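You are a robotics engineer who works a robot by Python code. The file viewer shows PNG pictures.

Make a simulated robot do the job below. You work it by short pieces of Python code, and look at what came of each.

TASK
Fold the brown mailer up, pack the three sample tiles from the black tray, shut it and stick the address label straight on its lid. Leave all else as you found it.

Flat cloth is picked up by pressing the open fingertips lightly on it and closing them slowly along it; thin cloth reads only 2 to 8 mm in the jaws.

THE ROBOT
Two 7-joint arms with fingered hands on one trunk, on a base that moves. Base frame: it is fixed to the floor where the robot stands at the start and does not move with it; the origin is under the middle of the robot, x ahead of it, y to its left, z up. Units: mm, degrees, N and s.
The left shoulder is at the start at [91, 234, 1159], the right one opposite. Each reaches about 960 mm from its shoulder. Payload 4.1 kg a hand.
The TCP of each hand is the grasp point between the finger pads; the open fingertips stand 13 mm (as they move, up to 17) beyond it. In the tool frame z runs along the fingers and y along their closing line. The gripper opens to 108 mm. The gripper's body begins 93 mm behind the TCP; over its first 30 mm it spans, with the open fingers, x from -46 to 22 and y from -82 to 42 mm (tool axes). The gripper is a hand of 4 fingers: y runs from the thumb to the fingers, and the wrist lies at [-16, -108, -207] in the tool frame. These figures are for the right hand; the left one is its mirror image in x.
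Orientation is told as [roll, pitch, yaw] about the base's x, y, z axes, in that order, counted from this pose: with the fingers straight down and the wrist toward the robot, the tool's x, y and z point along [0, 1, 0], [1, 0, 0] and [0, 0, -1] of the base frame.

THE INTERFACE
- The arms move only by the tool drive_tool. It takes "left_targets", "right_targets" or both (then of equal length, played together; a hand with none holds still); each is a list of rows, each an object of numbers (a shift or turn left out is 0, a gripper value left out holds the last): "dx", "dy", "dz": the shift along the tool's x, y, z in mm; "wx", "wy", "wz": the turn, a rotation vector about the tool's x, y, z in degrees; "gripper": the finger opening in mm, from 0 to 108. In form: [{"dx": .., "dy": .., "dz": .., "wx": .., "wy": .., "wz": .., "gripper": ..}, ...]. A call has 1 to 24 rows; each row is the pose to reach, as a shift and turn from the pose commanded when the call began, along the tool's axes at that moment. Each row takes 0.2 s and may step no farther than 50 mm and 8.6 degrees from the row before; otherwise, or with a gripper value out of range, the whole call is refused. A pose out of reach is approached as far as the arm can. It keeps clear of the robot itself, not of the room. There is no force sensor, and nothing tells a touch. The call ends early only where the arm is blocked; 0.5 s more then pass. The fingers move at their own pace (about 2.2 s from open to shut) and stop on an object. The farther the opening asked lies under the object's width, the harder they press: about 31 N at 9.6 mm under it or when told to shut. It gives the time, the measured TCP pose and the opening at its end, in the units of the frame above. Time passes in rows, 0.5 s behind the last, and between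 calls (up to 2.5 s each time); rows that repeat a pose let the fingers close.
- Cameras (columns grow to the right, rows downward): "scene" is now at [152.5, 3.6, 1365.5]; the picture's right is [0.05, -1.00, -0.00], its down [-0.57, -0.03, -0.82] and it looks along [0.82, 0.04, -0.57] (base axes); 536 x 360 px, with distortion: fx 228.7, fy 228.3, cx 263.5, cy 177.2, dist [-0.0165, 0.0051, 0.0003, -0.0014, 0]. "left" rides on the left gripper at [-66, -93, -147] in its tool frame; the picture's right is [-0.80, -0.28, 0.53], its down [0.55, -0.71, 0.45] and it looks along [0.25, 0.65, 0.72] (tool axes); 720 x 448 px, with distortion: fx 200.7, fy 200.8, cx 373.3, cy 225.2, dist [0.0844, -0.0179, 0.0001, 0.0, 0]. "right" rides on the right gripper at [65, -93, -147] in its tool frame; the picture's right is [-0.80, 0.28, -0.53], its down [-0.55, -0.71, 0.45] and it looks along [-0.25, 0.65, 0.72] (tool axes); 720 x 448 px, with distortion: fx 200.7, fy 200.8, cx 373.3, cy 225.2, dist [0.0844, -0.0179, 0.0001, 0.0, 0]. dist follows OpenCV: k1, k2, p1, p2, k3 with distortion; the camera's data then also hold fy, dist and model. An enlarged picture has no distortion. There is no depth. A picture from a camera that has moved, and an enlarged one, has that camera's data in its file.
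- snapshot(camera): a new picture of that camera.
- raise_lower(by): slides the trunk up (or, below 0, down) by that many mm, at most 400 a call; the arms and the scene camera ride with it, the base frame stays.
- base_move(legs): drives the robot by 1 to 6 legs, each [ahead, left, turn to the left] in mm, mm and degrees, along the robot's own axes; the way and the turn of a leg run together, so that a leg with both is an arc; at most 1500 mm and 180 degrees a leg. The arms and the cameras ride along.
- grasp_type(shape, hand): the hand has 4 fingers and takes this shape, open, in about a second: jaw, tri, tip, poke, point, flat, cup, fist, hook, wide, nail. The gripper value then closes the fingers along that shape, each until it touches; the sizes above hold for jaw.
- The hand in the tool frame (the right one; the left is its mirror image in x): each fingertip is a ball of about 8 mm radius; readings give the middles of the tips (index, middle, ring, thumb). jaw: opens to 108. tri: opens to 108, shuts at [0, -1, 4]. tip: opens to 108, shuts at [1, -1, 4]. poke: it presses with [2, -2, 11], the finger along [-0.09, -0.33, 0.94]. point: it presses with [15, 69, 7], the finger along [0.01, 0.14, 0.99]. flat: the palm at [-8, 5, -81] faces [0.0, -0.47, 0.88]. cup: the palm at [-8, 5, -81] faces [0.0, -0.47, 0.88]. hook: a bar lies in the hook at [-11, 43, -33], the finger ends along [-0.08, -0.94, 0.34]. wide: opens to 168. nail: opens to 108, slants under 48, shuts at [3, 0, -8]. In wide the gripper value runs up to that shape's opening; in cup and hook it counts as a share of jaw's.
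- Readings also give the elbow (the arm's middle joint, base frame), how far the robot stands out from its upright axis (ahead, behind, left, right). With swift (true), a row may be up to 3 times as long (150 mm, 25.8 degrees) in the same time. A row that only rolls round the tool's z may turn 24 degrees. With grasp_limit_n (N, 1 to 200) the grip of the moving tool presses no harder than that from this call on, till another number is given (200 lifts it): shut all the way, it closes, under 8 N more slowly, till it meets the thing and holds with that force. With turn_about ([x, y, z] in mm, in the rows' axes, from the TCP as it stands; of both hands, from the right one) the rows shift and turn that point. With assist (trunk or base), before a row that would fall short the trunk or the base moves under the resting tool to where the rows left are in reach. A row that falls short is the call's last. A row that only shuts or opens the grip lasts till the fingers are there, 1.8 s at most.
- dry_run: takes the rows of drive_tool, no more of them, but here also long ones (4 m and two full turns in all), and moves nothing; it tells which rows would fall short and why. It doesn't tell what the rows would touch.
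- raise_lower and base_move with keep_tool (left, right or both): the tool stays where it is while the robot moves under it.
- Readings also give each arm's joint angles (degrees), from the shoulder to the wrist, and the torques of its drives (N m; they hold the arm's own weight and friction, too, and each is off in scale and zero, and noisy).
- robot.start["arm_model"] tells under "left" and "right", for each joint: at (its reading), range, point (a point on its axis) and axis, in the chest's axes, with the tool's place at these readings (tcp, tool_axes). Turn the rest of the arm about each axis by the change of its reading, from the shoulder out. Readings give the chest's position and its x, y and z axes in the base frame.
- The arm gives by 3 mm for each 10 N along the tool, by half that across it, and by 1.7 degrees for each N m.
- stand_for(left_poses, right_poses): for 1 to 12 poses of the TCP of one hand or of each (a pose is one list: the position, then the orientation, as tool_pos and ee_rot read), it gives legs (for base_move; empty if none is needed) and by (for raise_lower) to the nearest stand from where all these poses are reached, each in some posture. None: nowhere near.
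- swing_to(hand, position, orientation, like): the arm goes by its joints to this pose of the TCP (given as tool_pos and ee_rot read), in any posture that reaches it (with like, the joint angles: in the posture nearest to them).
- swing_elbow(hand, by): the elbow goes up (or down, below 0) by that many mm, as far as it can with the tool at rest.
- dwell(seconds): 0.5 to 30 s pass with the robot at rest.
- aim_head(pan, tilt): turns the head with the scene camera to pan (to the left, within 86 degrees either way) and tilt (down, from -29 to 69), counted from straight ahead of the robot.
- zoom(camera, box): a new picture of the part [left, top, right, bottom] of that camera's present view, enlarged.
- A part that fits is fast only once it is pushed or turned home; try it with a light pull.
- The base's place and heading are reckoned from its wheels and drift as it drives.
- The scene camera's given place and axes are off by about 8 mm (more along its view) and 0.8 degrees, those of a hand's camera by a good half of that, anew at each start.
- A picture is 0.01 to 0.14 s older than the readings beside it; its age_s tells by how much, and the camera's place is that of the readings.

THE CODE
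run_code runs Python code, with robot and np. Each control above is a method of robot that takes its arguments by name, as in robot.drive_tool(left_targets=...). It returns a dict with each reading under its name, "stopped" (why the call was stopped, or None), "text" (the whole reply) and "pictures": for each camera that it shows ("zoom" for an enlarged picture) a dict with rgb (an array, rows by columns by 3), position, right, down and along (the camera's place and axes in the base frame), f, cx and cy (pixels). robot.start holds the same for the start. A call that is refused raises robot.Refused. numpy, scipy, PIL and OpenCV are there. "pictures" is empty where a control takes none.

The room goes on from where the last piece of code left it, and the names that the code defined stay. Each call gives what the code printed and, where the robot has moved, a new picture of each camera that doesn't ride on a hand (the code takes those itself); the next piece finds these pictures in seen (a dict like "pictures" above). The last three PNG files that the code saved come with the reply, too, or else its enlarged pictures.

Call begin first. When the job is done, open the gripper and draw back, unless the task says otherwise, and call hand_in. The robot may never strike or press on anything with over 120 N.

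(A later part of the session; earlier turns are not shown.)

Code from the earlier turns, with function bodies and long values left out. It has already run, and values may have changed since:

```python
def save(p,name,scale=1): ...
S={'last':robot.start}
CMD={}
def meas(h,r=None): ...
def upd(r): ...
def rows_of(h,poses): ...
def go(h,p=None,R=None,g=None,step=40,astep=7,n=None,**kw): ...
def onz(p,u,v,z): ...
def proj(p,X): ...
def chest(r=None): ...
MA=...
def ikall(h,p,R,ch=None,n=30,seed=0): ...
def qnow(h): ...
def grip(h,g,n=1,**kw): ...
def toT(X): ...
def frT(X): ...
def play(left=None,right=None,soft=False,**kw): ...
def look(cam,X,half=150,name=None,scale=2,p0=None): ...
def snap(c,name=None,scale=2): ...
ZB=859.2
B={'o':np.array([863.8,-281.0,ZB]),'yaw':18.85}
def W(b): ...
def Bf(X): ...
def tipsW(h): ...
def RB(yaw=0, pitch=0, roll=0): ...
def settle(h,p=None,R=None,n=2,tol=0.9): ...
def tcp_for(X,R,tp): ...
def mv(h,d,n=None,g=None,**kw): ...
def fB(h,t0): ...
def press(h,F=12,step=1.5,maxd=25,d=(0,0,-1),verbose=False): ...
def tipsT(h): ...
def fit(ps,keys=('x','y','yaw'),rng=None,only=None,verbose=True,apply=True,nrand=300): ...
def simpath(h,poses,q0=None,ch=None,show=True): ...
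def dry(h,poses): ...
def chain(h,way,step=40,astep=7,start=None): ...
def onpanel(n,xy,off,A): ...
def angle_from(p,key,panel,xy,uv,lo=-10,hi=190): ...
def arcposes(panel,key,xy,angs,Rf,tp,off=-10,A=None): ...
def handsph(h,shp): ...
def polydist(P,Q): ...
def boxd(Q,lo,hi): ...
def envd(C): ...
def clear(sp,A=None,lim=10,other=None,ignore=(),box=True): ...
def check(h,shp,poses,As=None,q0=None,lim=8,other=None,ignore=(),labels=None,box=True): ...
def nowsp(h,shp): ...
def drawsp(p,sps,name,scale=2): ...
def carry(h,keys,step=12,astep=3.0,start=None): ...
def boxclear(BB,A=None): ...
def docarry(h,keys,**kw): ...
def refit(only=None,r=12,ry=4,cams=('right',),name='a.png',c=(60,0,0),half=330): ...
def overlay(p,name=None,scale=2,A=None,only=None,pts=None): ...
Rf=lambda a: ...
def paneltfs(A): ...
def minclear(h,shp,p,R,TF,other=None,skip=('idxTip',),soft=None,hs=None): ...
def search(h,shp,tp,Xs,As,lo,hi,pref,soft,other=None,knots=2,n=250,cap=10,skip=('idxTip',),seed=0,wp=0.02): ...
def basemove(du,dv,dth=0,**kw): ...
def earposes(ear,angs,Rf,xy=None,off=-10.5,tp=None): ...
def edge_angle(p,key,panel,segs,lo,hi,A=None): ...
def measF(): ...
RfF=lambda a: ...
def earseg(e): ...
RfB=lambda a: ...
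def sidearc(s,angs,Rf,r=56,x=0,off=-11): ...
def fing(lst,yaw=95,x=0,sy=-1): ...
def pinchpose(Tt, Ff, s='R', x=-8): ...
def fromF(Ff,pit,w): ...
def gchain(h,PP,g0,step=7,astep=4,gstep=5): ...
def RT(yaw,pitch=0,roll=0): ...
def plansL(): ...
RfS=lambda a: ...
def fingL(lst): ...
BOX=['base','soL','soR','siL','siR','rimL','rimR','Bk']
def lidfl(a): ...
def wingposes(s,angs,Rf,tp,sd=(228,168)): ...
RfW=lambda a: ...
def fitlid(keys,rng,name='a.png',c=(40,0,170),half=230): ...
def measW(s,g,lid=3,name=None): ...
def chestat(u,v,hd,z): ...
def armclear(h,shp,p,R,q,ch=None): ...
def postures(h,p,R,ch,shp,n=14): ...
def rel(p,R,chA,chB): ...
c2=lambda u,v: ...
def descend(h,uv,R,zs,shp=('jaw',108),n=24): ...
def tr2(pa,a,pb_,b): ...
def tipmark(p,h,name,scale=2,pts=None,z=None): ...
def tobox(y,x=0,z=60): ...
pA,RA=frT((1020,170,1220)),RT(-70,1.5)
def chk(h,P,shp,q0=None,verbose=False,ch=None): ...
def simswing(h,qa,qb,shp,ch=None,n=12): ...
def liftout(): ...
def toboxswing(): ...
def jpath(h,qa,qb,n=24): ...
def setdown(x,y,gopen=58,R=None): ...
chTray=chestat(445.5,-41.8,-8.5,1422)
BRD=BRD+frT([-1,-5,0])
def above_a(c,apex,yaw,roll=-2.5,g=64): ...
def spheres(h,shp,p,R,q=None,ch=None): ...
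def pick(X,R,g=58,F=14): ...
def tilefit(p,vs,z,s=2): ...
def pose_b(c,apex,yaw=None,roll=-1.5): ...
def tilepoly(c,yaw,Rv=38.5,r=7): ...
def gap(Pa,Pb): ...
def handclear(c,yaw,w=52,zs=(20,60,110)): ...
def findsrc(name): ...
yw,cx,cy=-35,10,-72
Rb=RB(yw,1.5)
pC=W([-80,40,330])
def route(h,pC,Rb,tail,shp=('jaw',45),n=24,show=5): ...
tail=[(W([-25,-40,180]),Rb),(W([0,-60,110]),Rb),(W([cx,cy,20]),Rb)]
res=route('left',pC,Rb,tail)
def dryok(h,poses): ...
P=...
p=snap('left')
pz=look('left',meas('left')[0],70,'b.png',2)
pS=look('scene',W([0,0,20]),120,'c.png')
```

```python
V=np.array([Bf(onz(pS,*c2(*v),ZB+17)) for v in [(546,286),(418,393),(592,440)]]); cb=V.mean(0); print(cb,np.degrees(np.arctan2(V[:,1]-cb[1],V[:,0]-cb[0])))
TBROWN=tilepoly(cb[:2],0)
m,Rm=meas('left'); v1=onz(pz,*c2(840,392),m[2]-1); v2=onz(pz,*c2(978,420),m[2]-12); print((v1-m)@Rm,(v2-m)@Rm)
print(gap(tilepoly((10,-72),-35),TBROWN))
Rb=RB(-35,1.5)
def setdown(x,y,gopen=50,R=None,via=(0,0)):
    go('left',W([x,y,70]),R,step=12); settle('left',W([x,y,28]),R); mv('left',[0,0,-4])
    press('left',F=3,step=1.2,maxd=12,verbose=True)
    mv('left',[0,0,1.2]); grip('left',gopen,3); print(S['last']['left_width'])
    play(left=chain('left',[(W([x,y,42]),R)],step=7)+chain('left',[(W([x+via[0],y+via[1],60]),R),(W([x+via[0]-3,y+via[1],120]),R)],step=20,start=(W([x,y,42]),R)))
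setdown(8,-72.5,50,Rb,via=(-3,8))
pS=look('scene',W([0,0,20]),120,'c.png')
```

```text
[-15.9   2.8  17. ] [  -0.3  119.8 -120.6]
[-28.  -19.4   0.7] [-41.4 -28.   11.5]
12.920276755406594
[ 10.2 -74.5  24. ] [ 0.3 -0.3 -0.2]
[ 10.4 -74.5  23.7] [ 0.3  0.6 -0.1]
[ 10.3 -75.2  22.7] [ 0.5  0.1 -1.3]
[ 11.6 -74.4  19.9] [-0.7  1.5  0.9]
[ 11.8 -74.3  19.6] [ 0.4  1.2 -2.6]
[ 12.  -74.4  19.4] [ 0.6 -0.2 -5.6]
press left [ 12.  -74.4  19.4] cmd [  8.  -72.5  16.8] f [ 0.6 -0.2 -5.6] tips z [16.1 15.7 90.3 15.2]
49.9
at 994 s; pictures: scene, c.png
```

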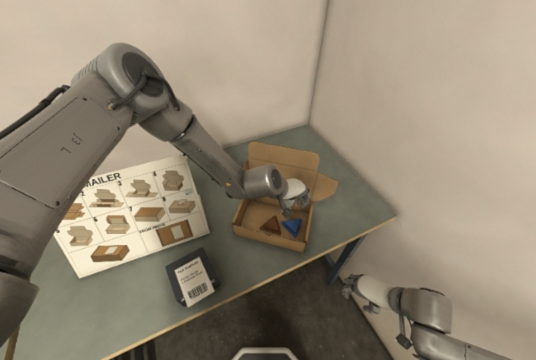

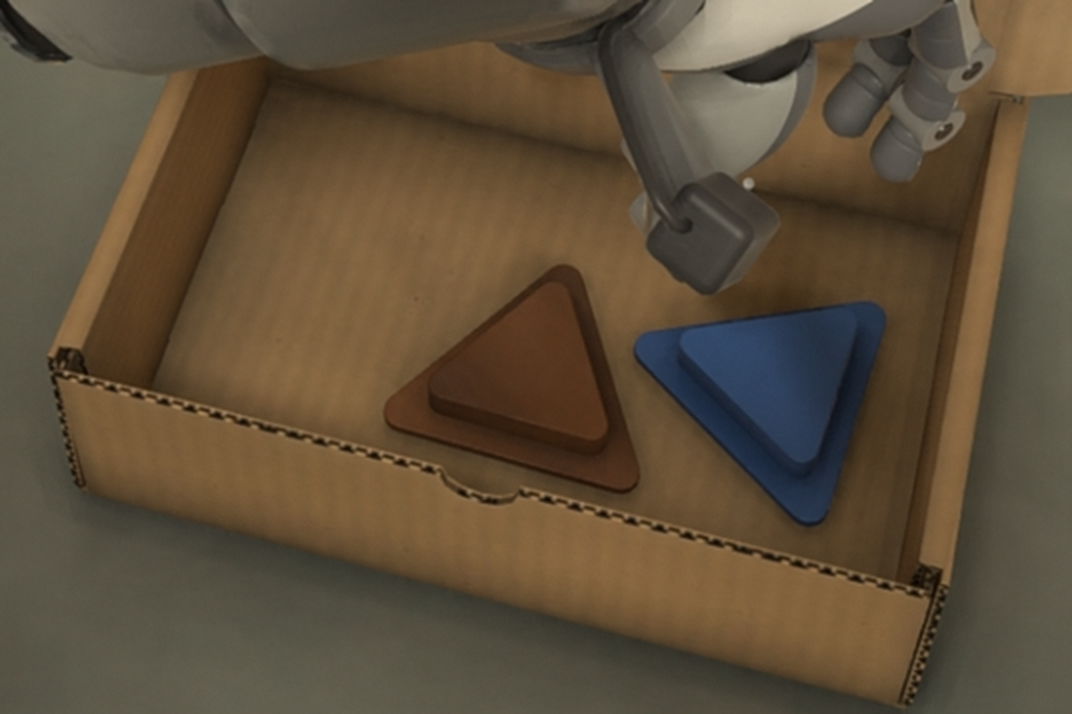

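```python
pA2,RA2=rel(pA,RA,chTray,chest()); pA2[2]=1220
P=chain('left',[(W([-25,-40,180]),Rb),(pC,Rb)],step=35)+res[0][1][::-1][1:]+[(pA2,RA2,None)]
P=chain('left',P,step=45,astep=8)
chk('left',P,('jaw',50))
if dryok('left',P):
    play(left=P); print(qnow('left'),toT(S['last']['left_elbow']),toT(meas('left')[0]))
    basemove(252,80,0,keep_tool='right'); r=upd(robot.aim_head(pan=20,tilt=55))
    pb=look('scene',frT((860,20,1000)),260,'c.png'); print(proj(pb,BRD)*2)
```

```text
err 0.0 margin j3:5 clear 199 board fore q [  92.  116. -118.  115.  -46.   35.  120.] elbow [ 499.  386. 1539.]
every row is in reach
[  91.7  116.  -116.6  115.6  -47.3   35.6  121.6] [ 499.8  386.2 1539.6] [ 768.    73.6 1221.8]
None [] [438.8, 71.8, -8.2] T [441.3 -54.2   0. ]
[[812.8 437.4]
 [260.7 458.5]
 [158.4  97.4]
 [827.5  76.5]]
at 1009 s; pictures: scene, c.png
```

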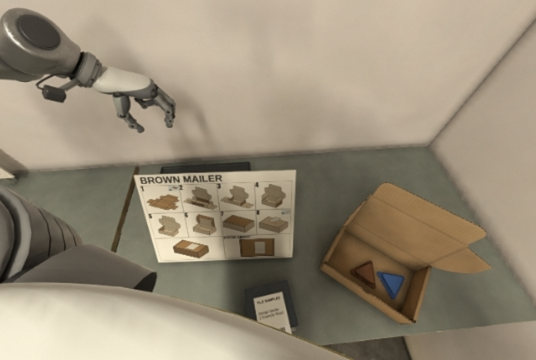

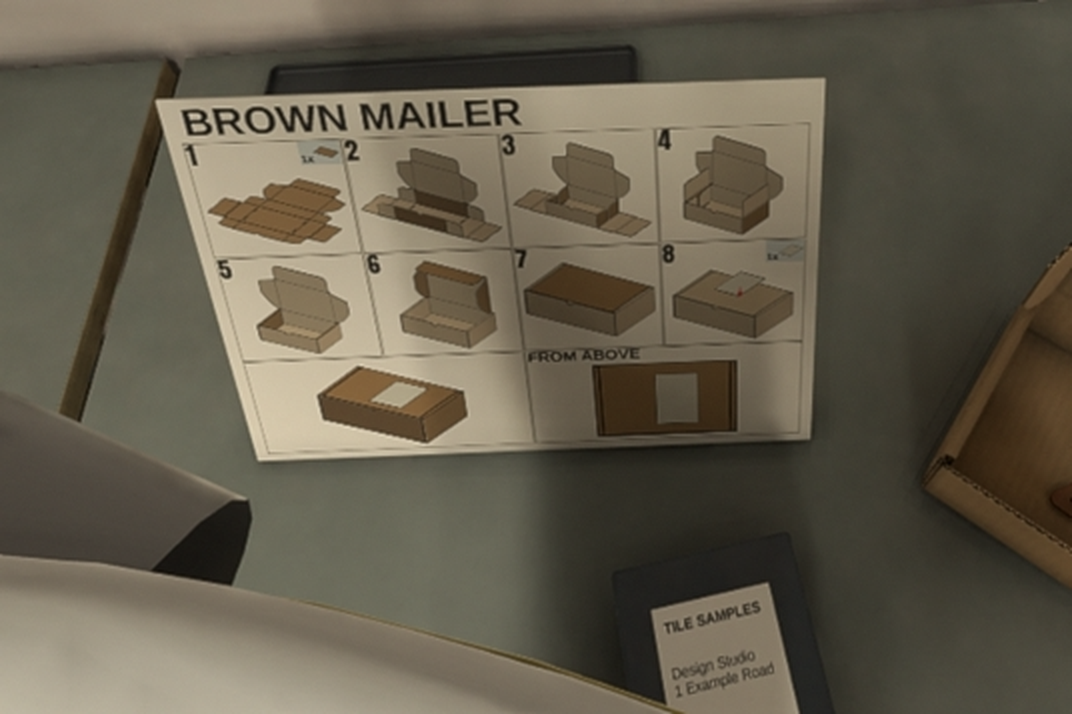

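```python
Rp=RT(-92,0,-2)
P=chain('left',[(frT((1085,130,1200)),RT(-82,0),90),(frT((1082,80,1050)),RT(-90,0)),(frT((1068,15,935)),Rp)],step=35,astep=6); chk('left',P+[(frT((1053,-10,905)),Rp),(frT((1053,-10,883)),Rp)],('jaw',90),verbose=True)
if dryok('left',P):
    play(left=P); print(qnow('left'),armclear('left',('jaw',90),*meas('left'),qnow('left')))
    pt7=look('left',frT((1054,-34,870)),70,'b.png')
```

```text
[1039.   145.5 1216.3] [  92.  110. -118.  110.  -42.   37.  115.] 0 127 wallB palm
[1062.   137.7 1208.2] [  91.  105. -119.  106.  -37.   38.  108.] 0 105 wallB palm
[1085.  130. 1200.] [  90.  100. -119.  100.  -32.   40.  101.] 0 76 wallB wrist
[1084.4  120.  1170. ] [  87.   97. -119.  100.  -29.   37.   97.] 0 74 wallB wrist
[1083.8  110.  1140. ] [  83.   94. -119.  100.  -26.   34.   92.] 0 71 wallB wrist
[1083.2  100.  1110. ] [  79.   91. -118.   99.  -23.   31.   87.] 0 69 wallB wrist
[1082.6   90.  1080. ] [  75.   88. -117.   98.  -20.   29.   83.] 0 66 wallB wrist
[1082.   80. 1050.] [  71.   84. -115.   96.  -18.   28.   79.] 0 64 wallB wrist
[1078.5   63.8 1021.2] [  68.   80. -114.   94.  -16.   25.   77.] 0 64 board cam
[1075.    47.5  992.5] [  65.   76. -113.   92.  -15.   24.   76.] 0 49 board cam
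[1071.5   31.2  963.7] [  62.   72. -112.   90.  -13.   22.   74.] 0 43 board cam
[1068.   15.  935.] [  59.   68. -111.   86.  -12.   22.   73.] 0 47 board cam
[1053.  -10.  905.] [  57.   64. -110.   85.  -12.   18.   72.] 0 49 board cam
[1053.  -10.  883.] [  54.   62. -108.   82.  -11.   18.   70.] 0 50 board fore
err 0.0 margin j3:27 clear 43 board cam q [  54.   62. -108.   82.  -11.   18.   70.] elbow [ 950.  293. 1330.]
every row is in reach
[  58.3   69.2 -109.2   87.7  -14.3   21.    73.9] (np.float64(45.16055712830406), 'board', np.str_('cam'))
at 1012 s; pictures: scene, b.png
```

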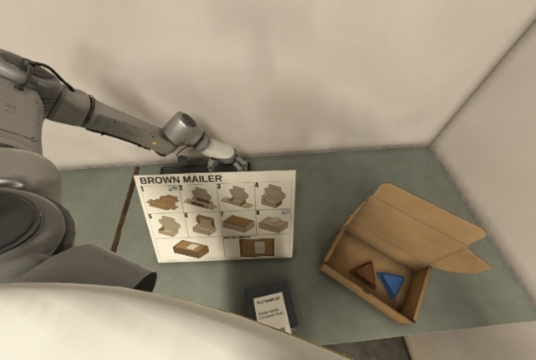

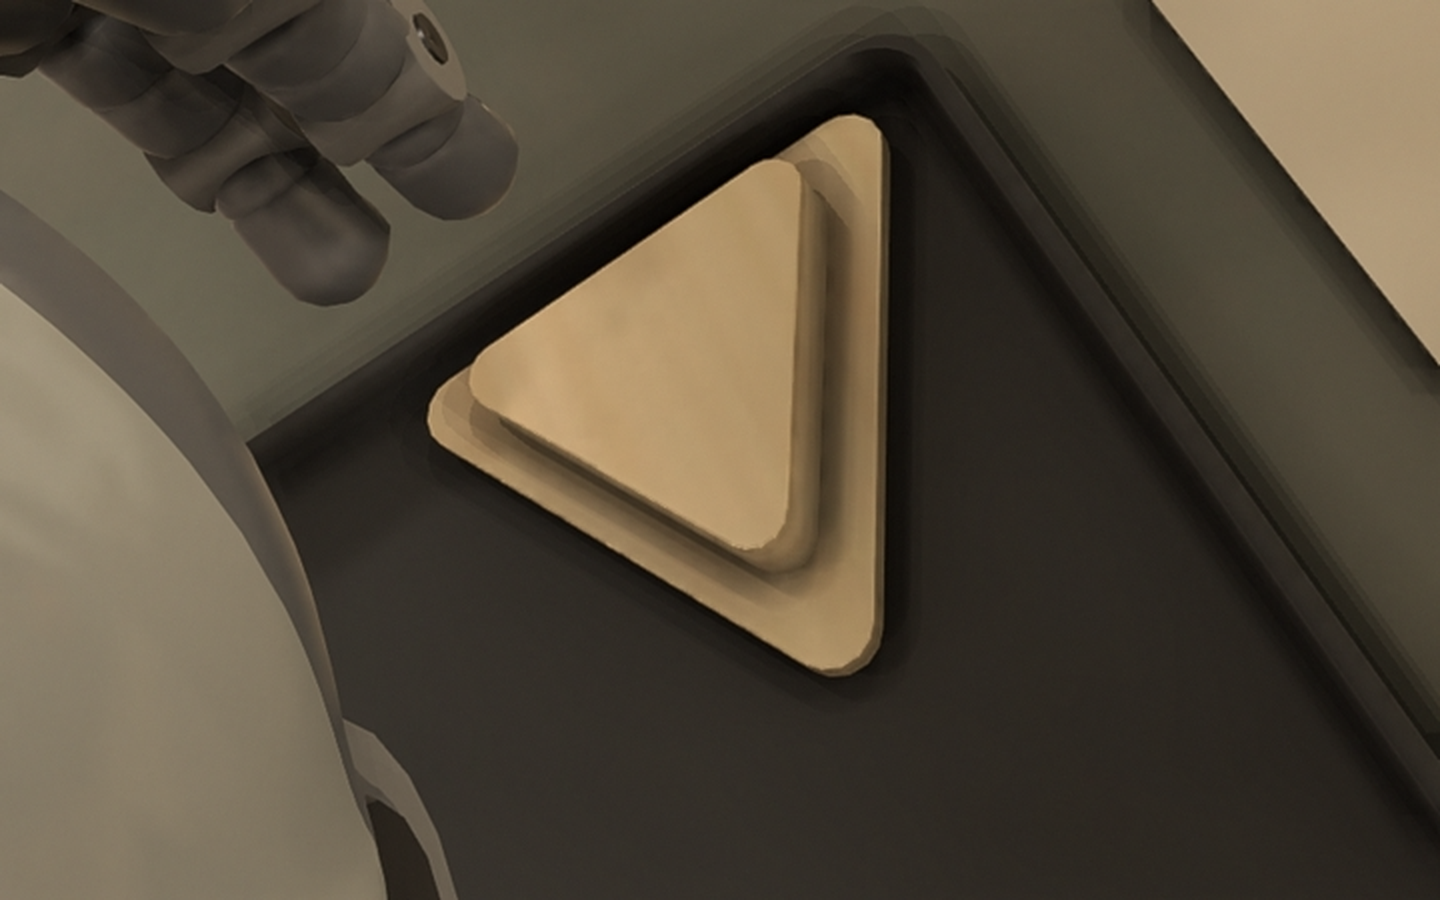

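```python
cTn,aTn=tilefit(pt7,[(470,380),(790,163),(766,544)],878.8); cT=toT(cTn)
tp=tipsT('left'); print(tp); fm=tp[:2].mean(0)
Rp=RT(-90,0,-2)
def fing(u,v,z): return tcp_for(frT((u,v,z)),Rp,fm)
u0,v0=cT[0],cT[1]-19.3-8
go('left',fing(u0,v0-4,900),Rp,step=15); settle('left',fing(u0,v0-4,890),Rp); settle('left',fing(u0,v0-3.5,882.5),Rp); print(toT(tipsW('left')))
play(left=chain('left',[(fing(u0,v0+12,882),Rp),(fing(u0+2,v0+22,879),Rp),(fing(u0+8,v0+55,879),Rp),(fing(u0+8,v0+50,879),Rp)],step=5)); print(toT(tipsW('left')))
pt8=look('left',frT((u0+8,cT[1]+55,875)),70,'a.png')
```

```text
[1051.7  -32.1  878.8] [31.9 31.9 31.3] [ -28.6 -149.7   90.8]
[[-10.   51.4   5.5]
 [  8.9  52.6   3.5]
 [ 27.4  -7.9 -60.4]
 [  6.9 -52.7   2.3]]
[[1041.3  -62.8  882.3]
 [1060.3  -64.   883.6]
 [1081.    -3.9  947.2]
 [1058.5   41.3  885.4]]
[[1049.2   -8.9  877.3]
 [1068.2  -10.2  878.6]
 [1088.9   50.   942.2]
 [1066.4   95.1  880.4]]
at 1019 s; pictures: scene, a.png
```

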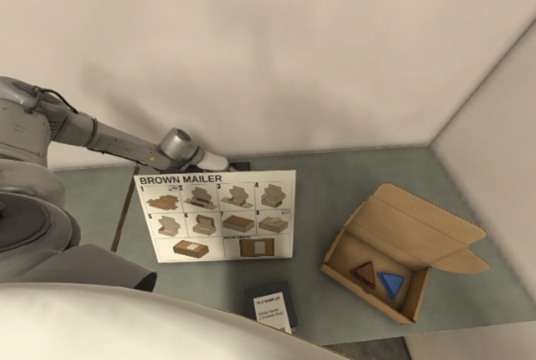

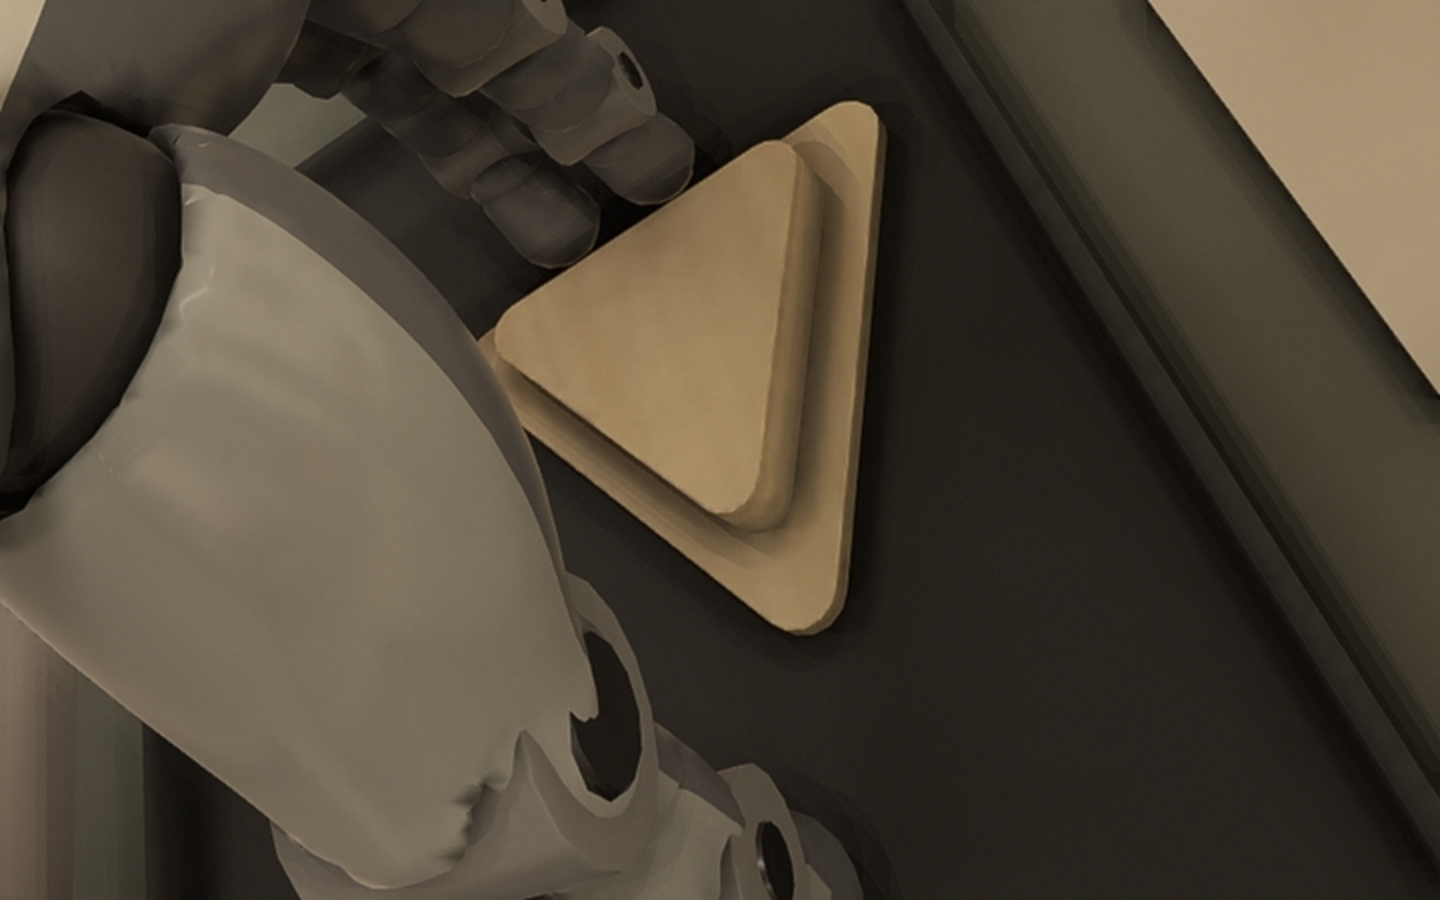

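```python
cTn,aTn=tilefit(pt8,[(495,338),(787,142),(737,509)],878.8); cT=toT(cTn)
u0,v0=cT[0]+15+9.5,cT[1]-19.3-8
play(left=chain('left',[(fing(u0-20,v0-7,879),Rp),(fing(u0,v0-7,879),Rp),(fing(u0+2,v0+38,879),Rp),(fing(u0+2,v0+34,879),Rp),(fing(u0+2,v0+34,905),Rp)],step=5)); print(toT(tipsW('left')))
pt8=look('left',frT((cT[0]-8,cT[1]+25,875)),70,'a.png')
```

```text
[1055.7   20.   878.8] [31.9 32.2 31.4] [ -28.1 -149.5   90.7]
[[1072.5   27.4  903.9]
 [1091.4   26.2  905.2]
 [1112.1   86.3  968.8]
 [1089.6  131.5  907. ]]
at 1024 s; pictures: scene, a.png
```

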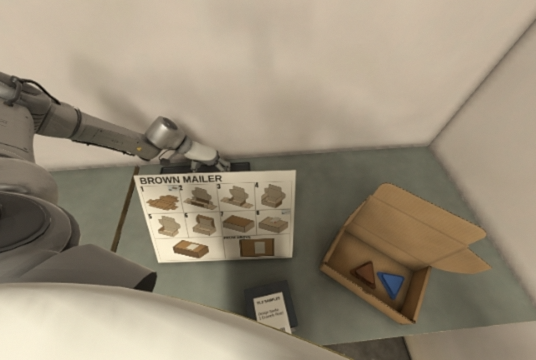

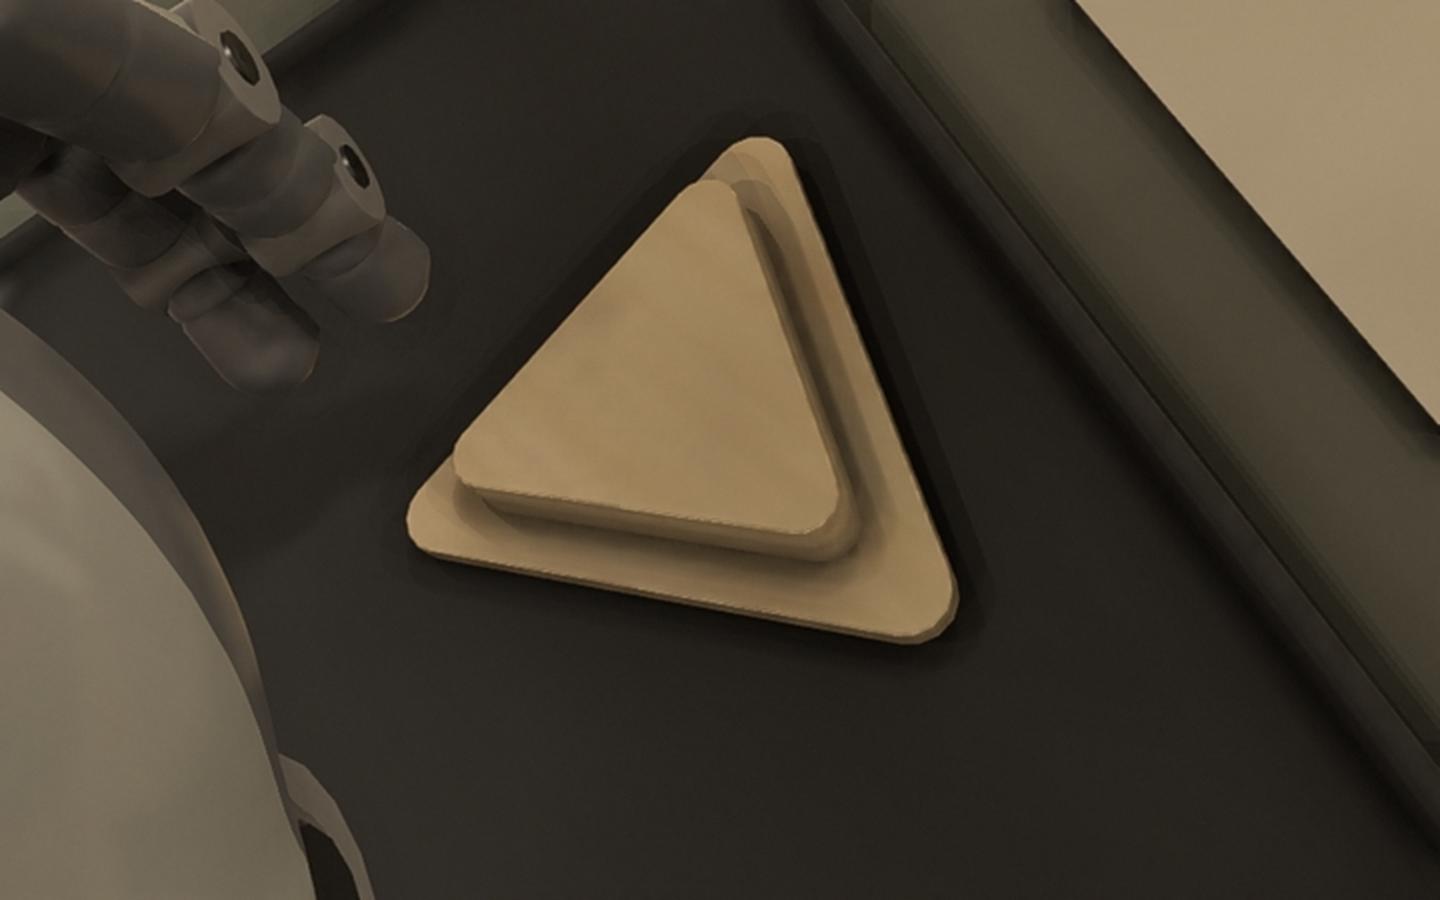

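```python
cTn,aTn=tilefit(pt8,[(455,462),(719,180),(828,524)],878.8)
for yw in (aTn[1],aTn[1]+8):
    X,R=pose_b(cTn,aTn[1],yw)
    P=chain('left',[(frT((1075,70,915)),RT(-95,1.5,-2),60),(X+[0,0,12],R,60),(X,R,60)],step=12,astep=4); chk('left',P+[(X-[0,0,24],R)],('jaw',60))
```

```text
[1048.8   48.7  878.8] [31.7 31.6 31.7] [ -11.4 -131.3  108.9]
err 0.0 margin j3:37 clear 24 wallB wrist q [  55.   58. -109.   64.  -23.   53.   48.] elbow [ 956.  269. 1320.]
err 0.0 margin j3:38 clear 37 wallB wrist q [  53.   61. -108.   68.  -21.   47.   52.] elbow [ 949.  286. 1323.]
at 1024 s; pictures: none, as the robot has not moved
```

```python
X,R=pose_b(cTn,aTn[1],aTn[1]+10)
P=chain('left',[(frT((1075,70,915)),RT(-95,1.5,-2),62),(X+[0,0,12],R,62),(X,R,62)],step=12,astep=4)
play(left=P); settle('left',X,R); print(qnow('left'),armclear('left',('jaw',60),*meas('left'),qnow('left')))
pt4=look('left',cTn+[0,0,5],65); tipmark(pt4,'left','a.png',z=878.8,pts=[cTn])
```

```text
[  56.4   64.2 -109.8   74.4  -20.2   44.4   54.2] (np.float64(39.27923520460877), 'wallB', np.str_('wrist'))
at 1028 s; pictures: scene, a.png
```

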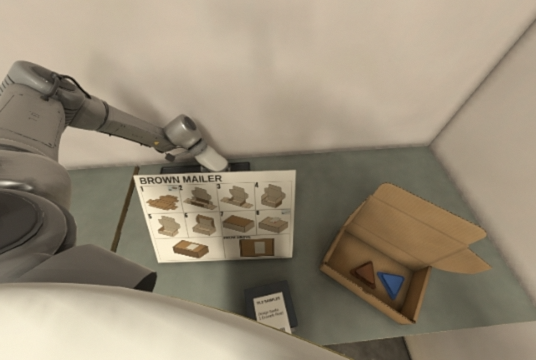

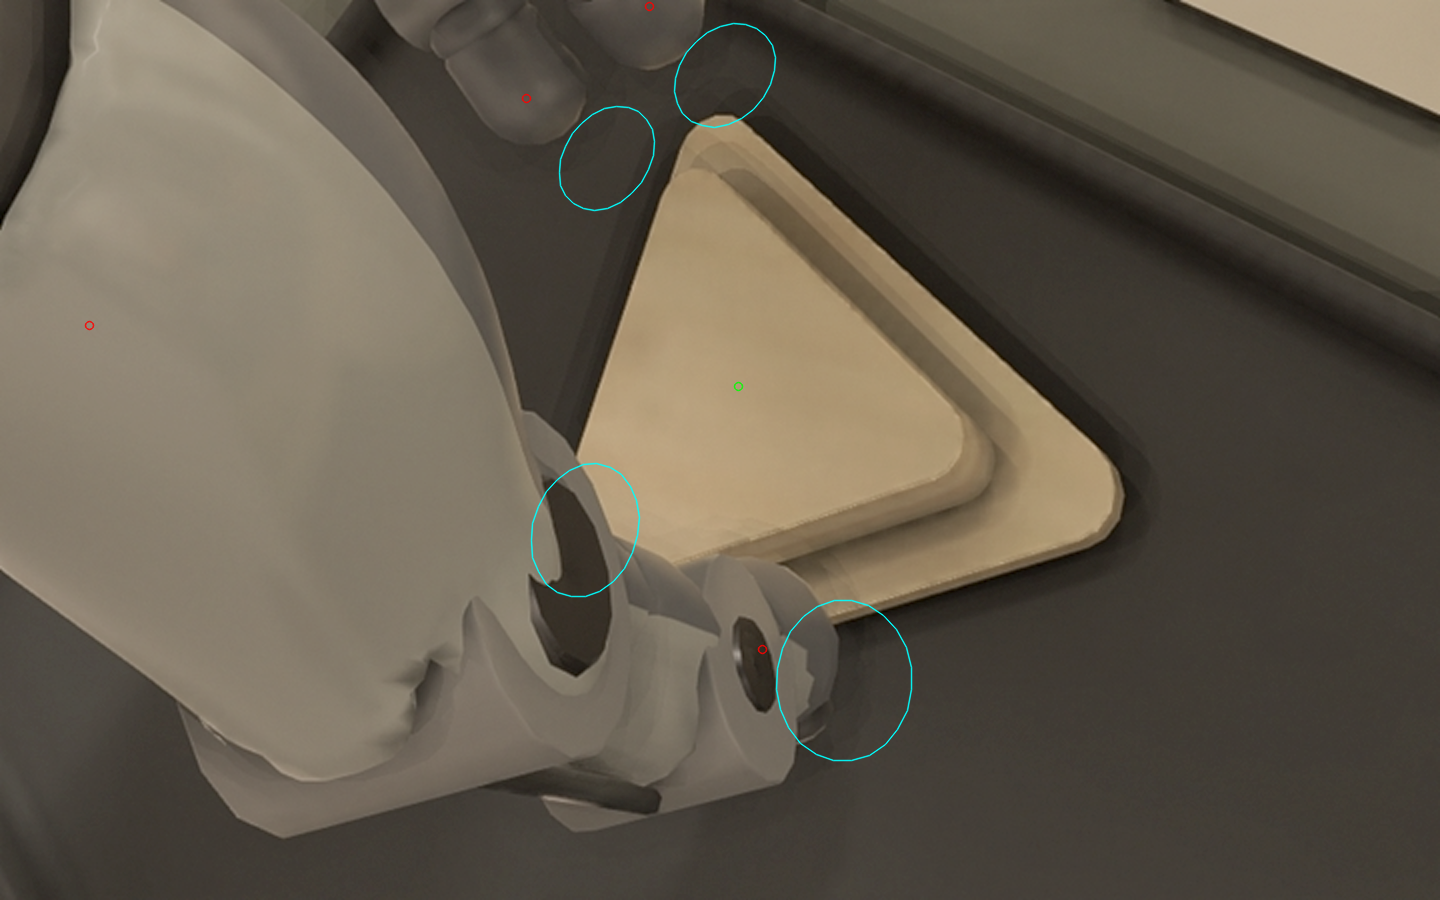

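```python
pa,pb_=pick(X,R,g=55)
save(pa,'a.png',1.5); save(pb_,'b.png',1.5)
```

```text
884.0 [987.8 340.5 883.8] [-0.6  0.1  1.4] [880.  880.4 880. ]
883.0 [989.1 339.8 883. ] [-0.3 -0.4  0.4] [879.2 879.6 879.2]
882.0 [988.9 340.9 881.5] [ 0.5  0.5 -1.4] [877.7 878.1 877.7]
881.0 [988.9 340.8 880. ] [ 0.  -0.2 -0.2] [876.2 876.6 876.2]
880.0 [989.  340.3 879.5] [-0.9 -0.3 -0.4] [875.7 876.2 875.7]
879.0 [988.8 338.2 878.4] [ 0.5 -0.5 -4.1] [874.7 875.2 874.5]
[990.  338.9 880. ] 39.2 [[-10.5  24.6   3.9]
 [ 10.3  29.7   4. ]
 [ 27.2  -3.4 -70.6]
 [  1.9 -26.9   2.8]]
[991.8 340.4 895.9] 38.6 [[-10.5  24.6   3.9]
 [ 10.   29.6   4.1]
 [ 27.2  -3.4 -70.6]
 [  1.9 -26.9   2.8]]
at 1037 s; pictures: scene, a.png, b.png
```

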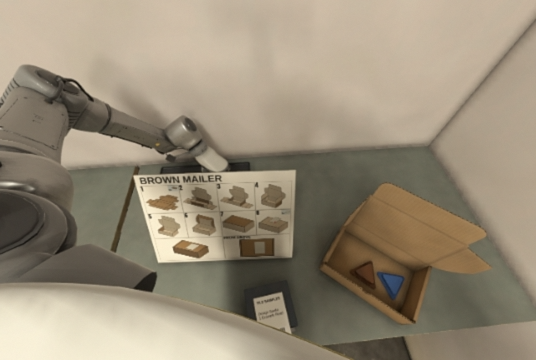

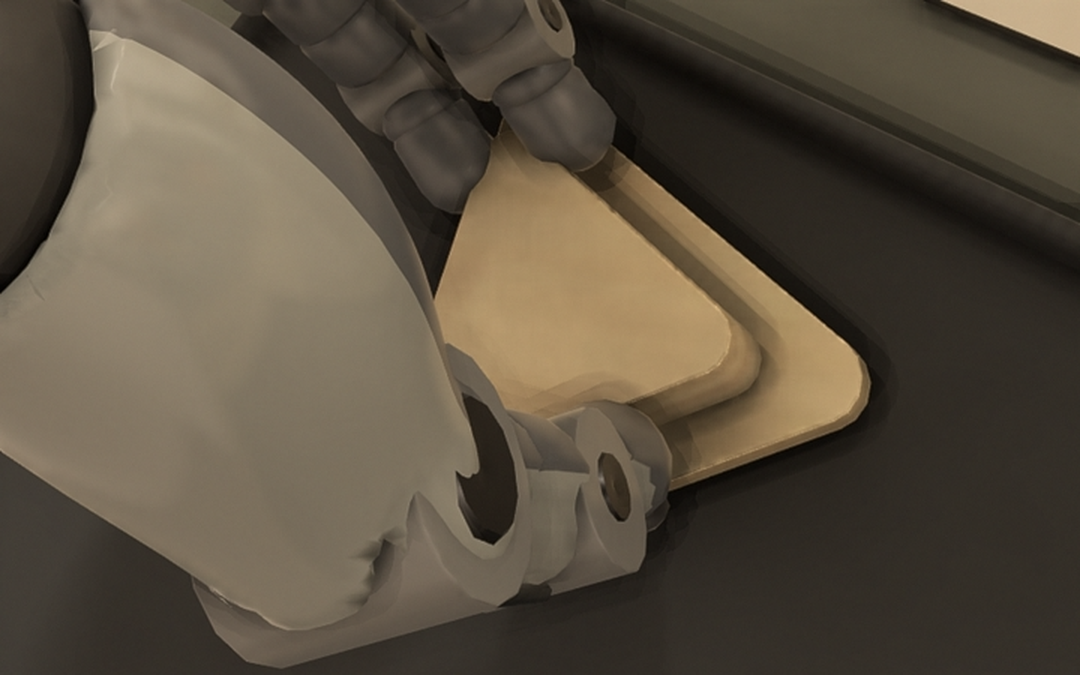

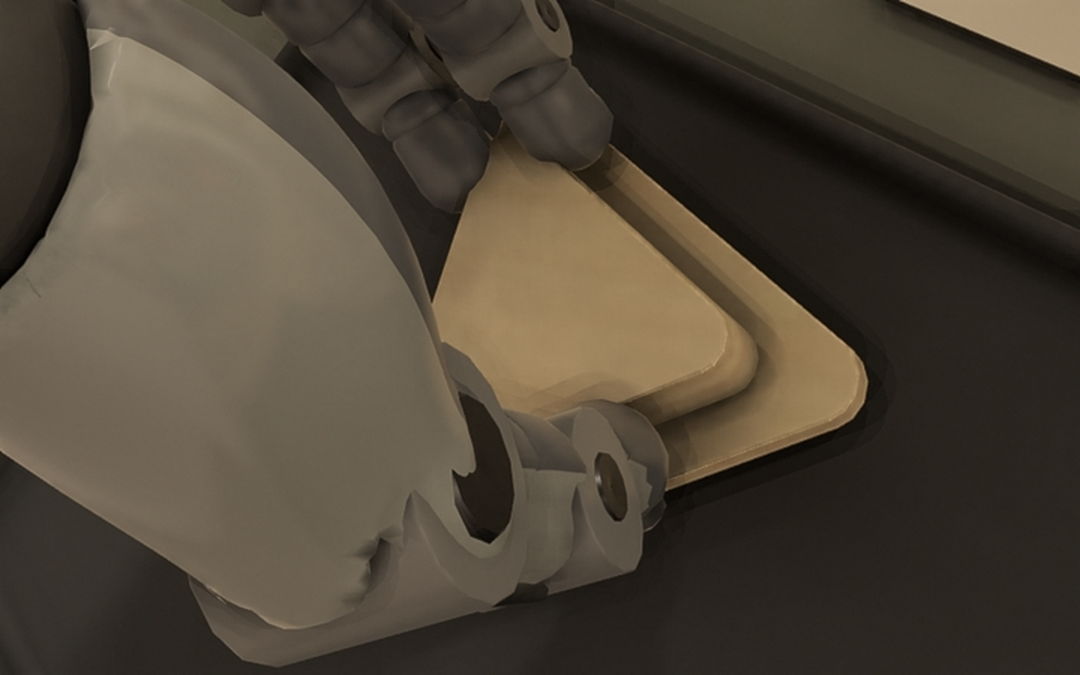

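```python
m,Rm=meas('left'); v1=(onz(pb_,(724+.5)/1.5-.5,(352+.5)/1.5-.5,m[2]-1)-m)@Rm; print(v1)
v=toT(CMD['left'][0])[1]
P=chain('left',[(frT((1055,v+10,920)),RT(-112,1.5)),(frT((1075,v+20,950)),RT(-100,1.5)),(frT((1085,110,1050)),RT(-88,1.5)),(frT((1085,150,1190)),RT(-80,1.5)),(pA,RA)],step=25,astep=5); chk('left',P,('jaw',45))
play(left=P); print(qnow('left'),S['last']['left_width'])
pT=snap('left','a.png',1.5)
basemove(-260,-75,0,keep_tool='right'); r=upd(robot.aim_head(pan=0,tilt=48))
o0=B['o'].copy(); ps_=refit(only=BOX,r=12,ry=2,cams=('left',),name='b.png',c=(0,0,60),half=220); print(B['o']-o0)
Rb=RB(-30,1.5); pC=W([-80,70,330])
tail=[(W([-25,45,180]),Rb),(W([-2,55,110]),Rb),(W([2,60,20]),Rb)]
res=route('left',pC,Rb,tail)
```

```text
[-22.  -21.6   1.2]
err 0.0 margin j4:30 clear 43 wallB wrist q [  83.  116. -110.  114.  -42.   35.  115.] elbow [ 746.  468. 1545.]
[  77.5  116.  -104.9  114.4  -41.    35.1  115.5] 38.2
None [] [217.4, -72.6, -8.6] T [ 188.3 -130.7    0. ]
fit {'x': 801.5, 'y': -198.4, 'yaw': -24.5} score 714 of 1263 T [ 713.6 -415.3  859.2]
[-0.1 -8.5  0. ]
[ 106.   56. -123.  129.   29.  -29.   88.] tilt 21 zmin 1189
  follow err 0.0 margin j3:1 clear 220 board palm q [ 121.   46. -145.  120.  -14.  -15.  140.] elbow [ 686.   17. 1652.]
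  tail err 0.0 margin j4:17 clear 74 disp fore q [  65.   32. -113.   81.    8.  -19.   87.] elbow [ 718.   10. 1289.]
at 1050 s; pictures: scene, a.png, b.png
```

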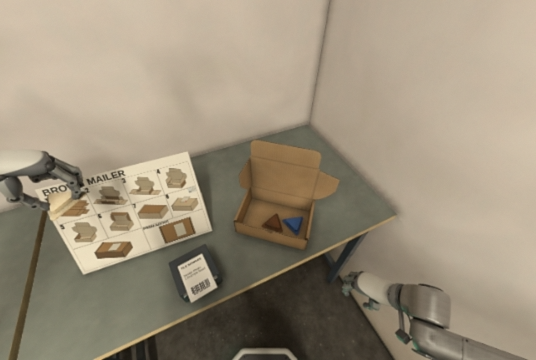

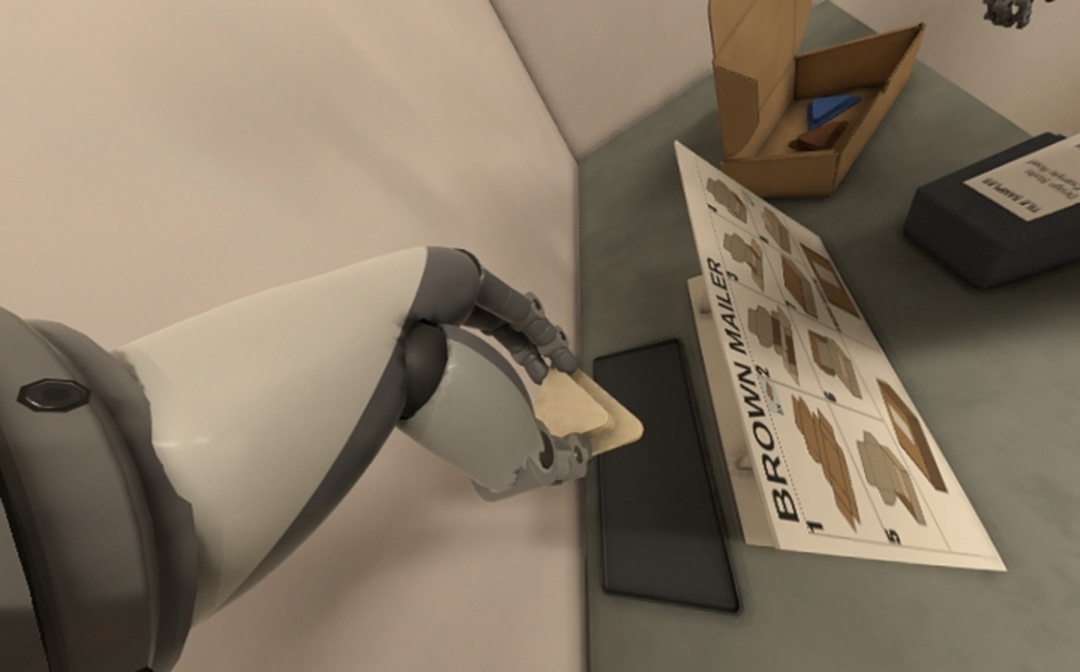

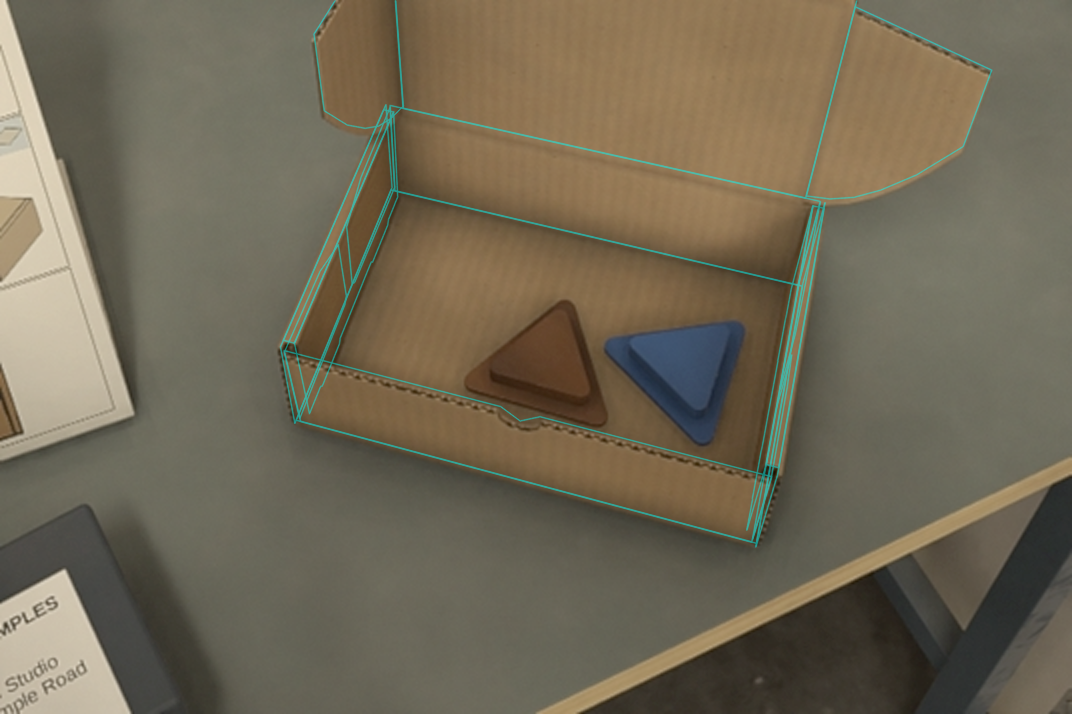

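```python
BRD=BRD+frT([-2,-7,0])
q,P=res[0]
if dryok('left',P):
    play(left=P); print(qnow('left'),toT(S['last']['left_elbow']),S['last']['left_width'])
    P=chain('left',tail[:2],step=30); chk('left',P+[tail[2]],('jaw',45)); check('left',('jaw',45),tail,lim=20)
    if dryok('left',P+[tail[2]]):
        play(left=P); settle('left',W([-2,55,100]),Rb); print(qnow('left'),Bf(meas('left')[0]))
        p=snap('left'); pS=look('scene',W([0,0,20]),140,'c.png'); fit([p,pS],('x','y','yaw'),{'x':5,'y':5,'yaw':1.5},only=BOX); overlay(p,'a.png',2,only=BOX)
        pz=look('left',meas('left')[0]-[0,0,40],80,'b.png',2); print(Bf(meas('left')[0]))
```

```text
every row is in reach
[ 122.    46.5 -145.3  121.9  -13.2  -15.7  138.6] [ 685.7   20.2 1656.1] 38.7
err 0.0 margin j3:3 clear 63 board fore q [  75.   28. -128.   75.  -25.  -12.  133.] elbow [ 726.  -37. 1335.]
0 j3:9 
1 j3:13 
2 j3:19 table:thTip=9 table:idxTip=10 table:midTip=10 base:thTip=8 base:idxTip=8 base:midTip=9
every row is in reach
[  87.5   31.5 -133.8   89.9  -18.1  -17.4  134. ] [ -2.7  55.2 101.9]
fit {'x': 800.0, 'y': -197.5, 'yaw': -24.0} score 526 of 1304 T [ 712.4 -414.1  859.2]
[ -0.6  55.  101.9]
at 1058 s; pictures: scene, c.png, a.png, b.png
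```

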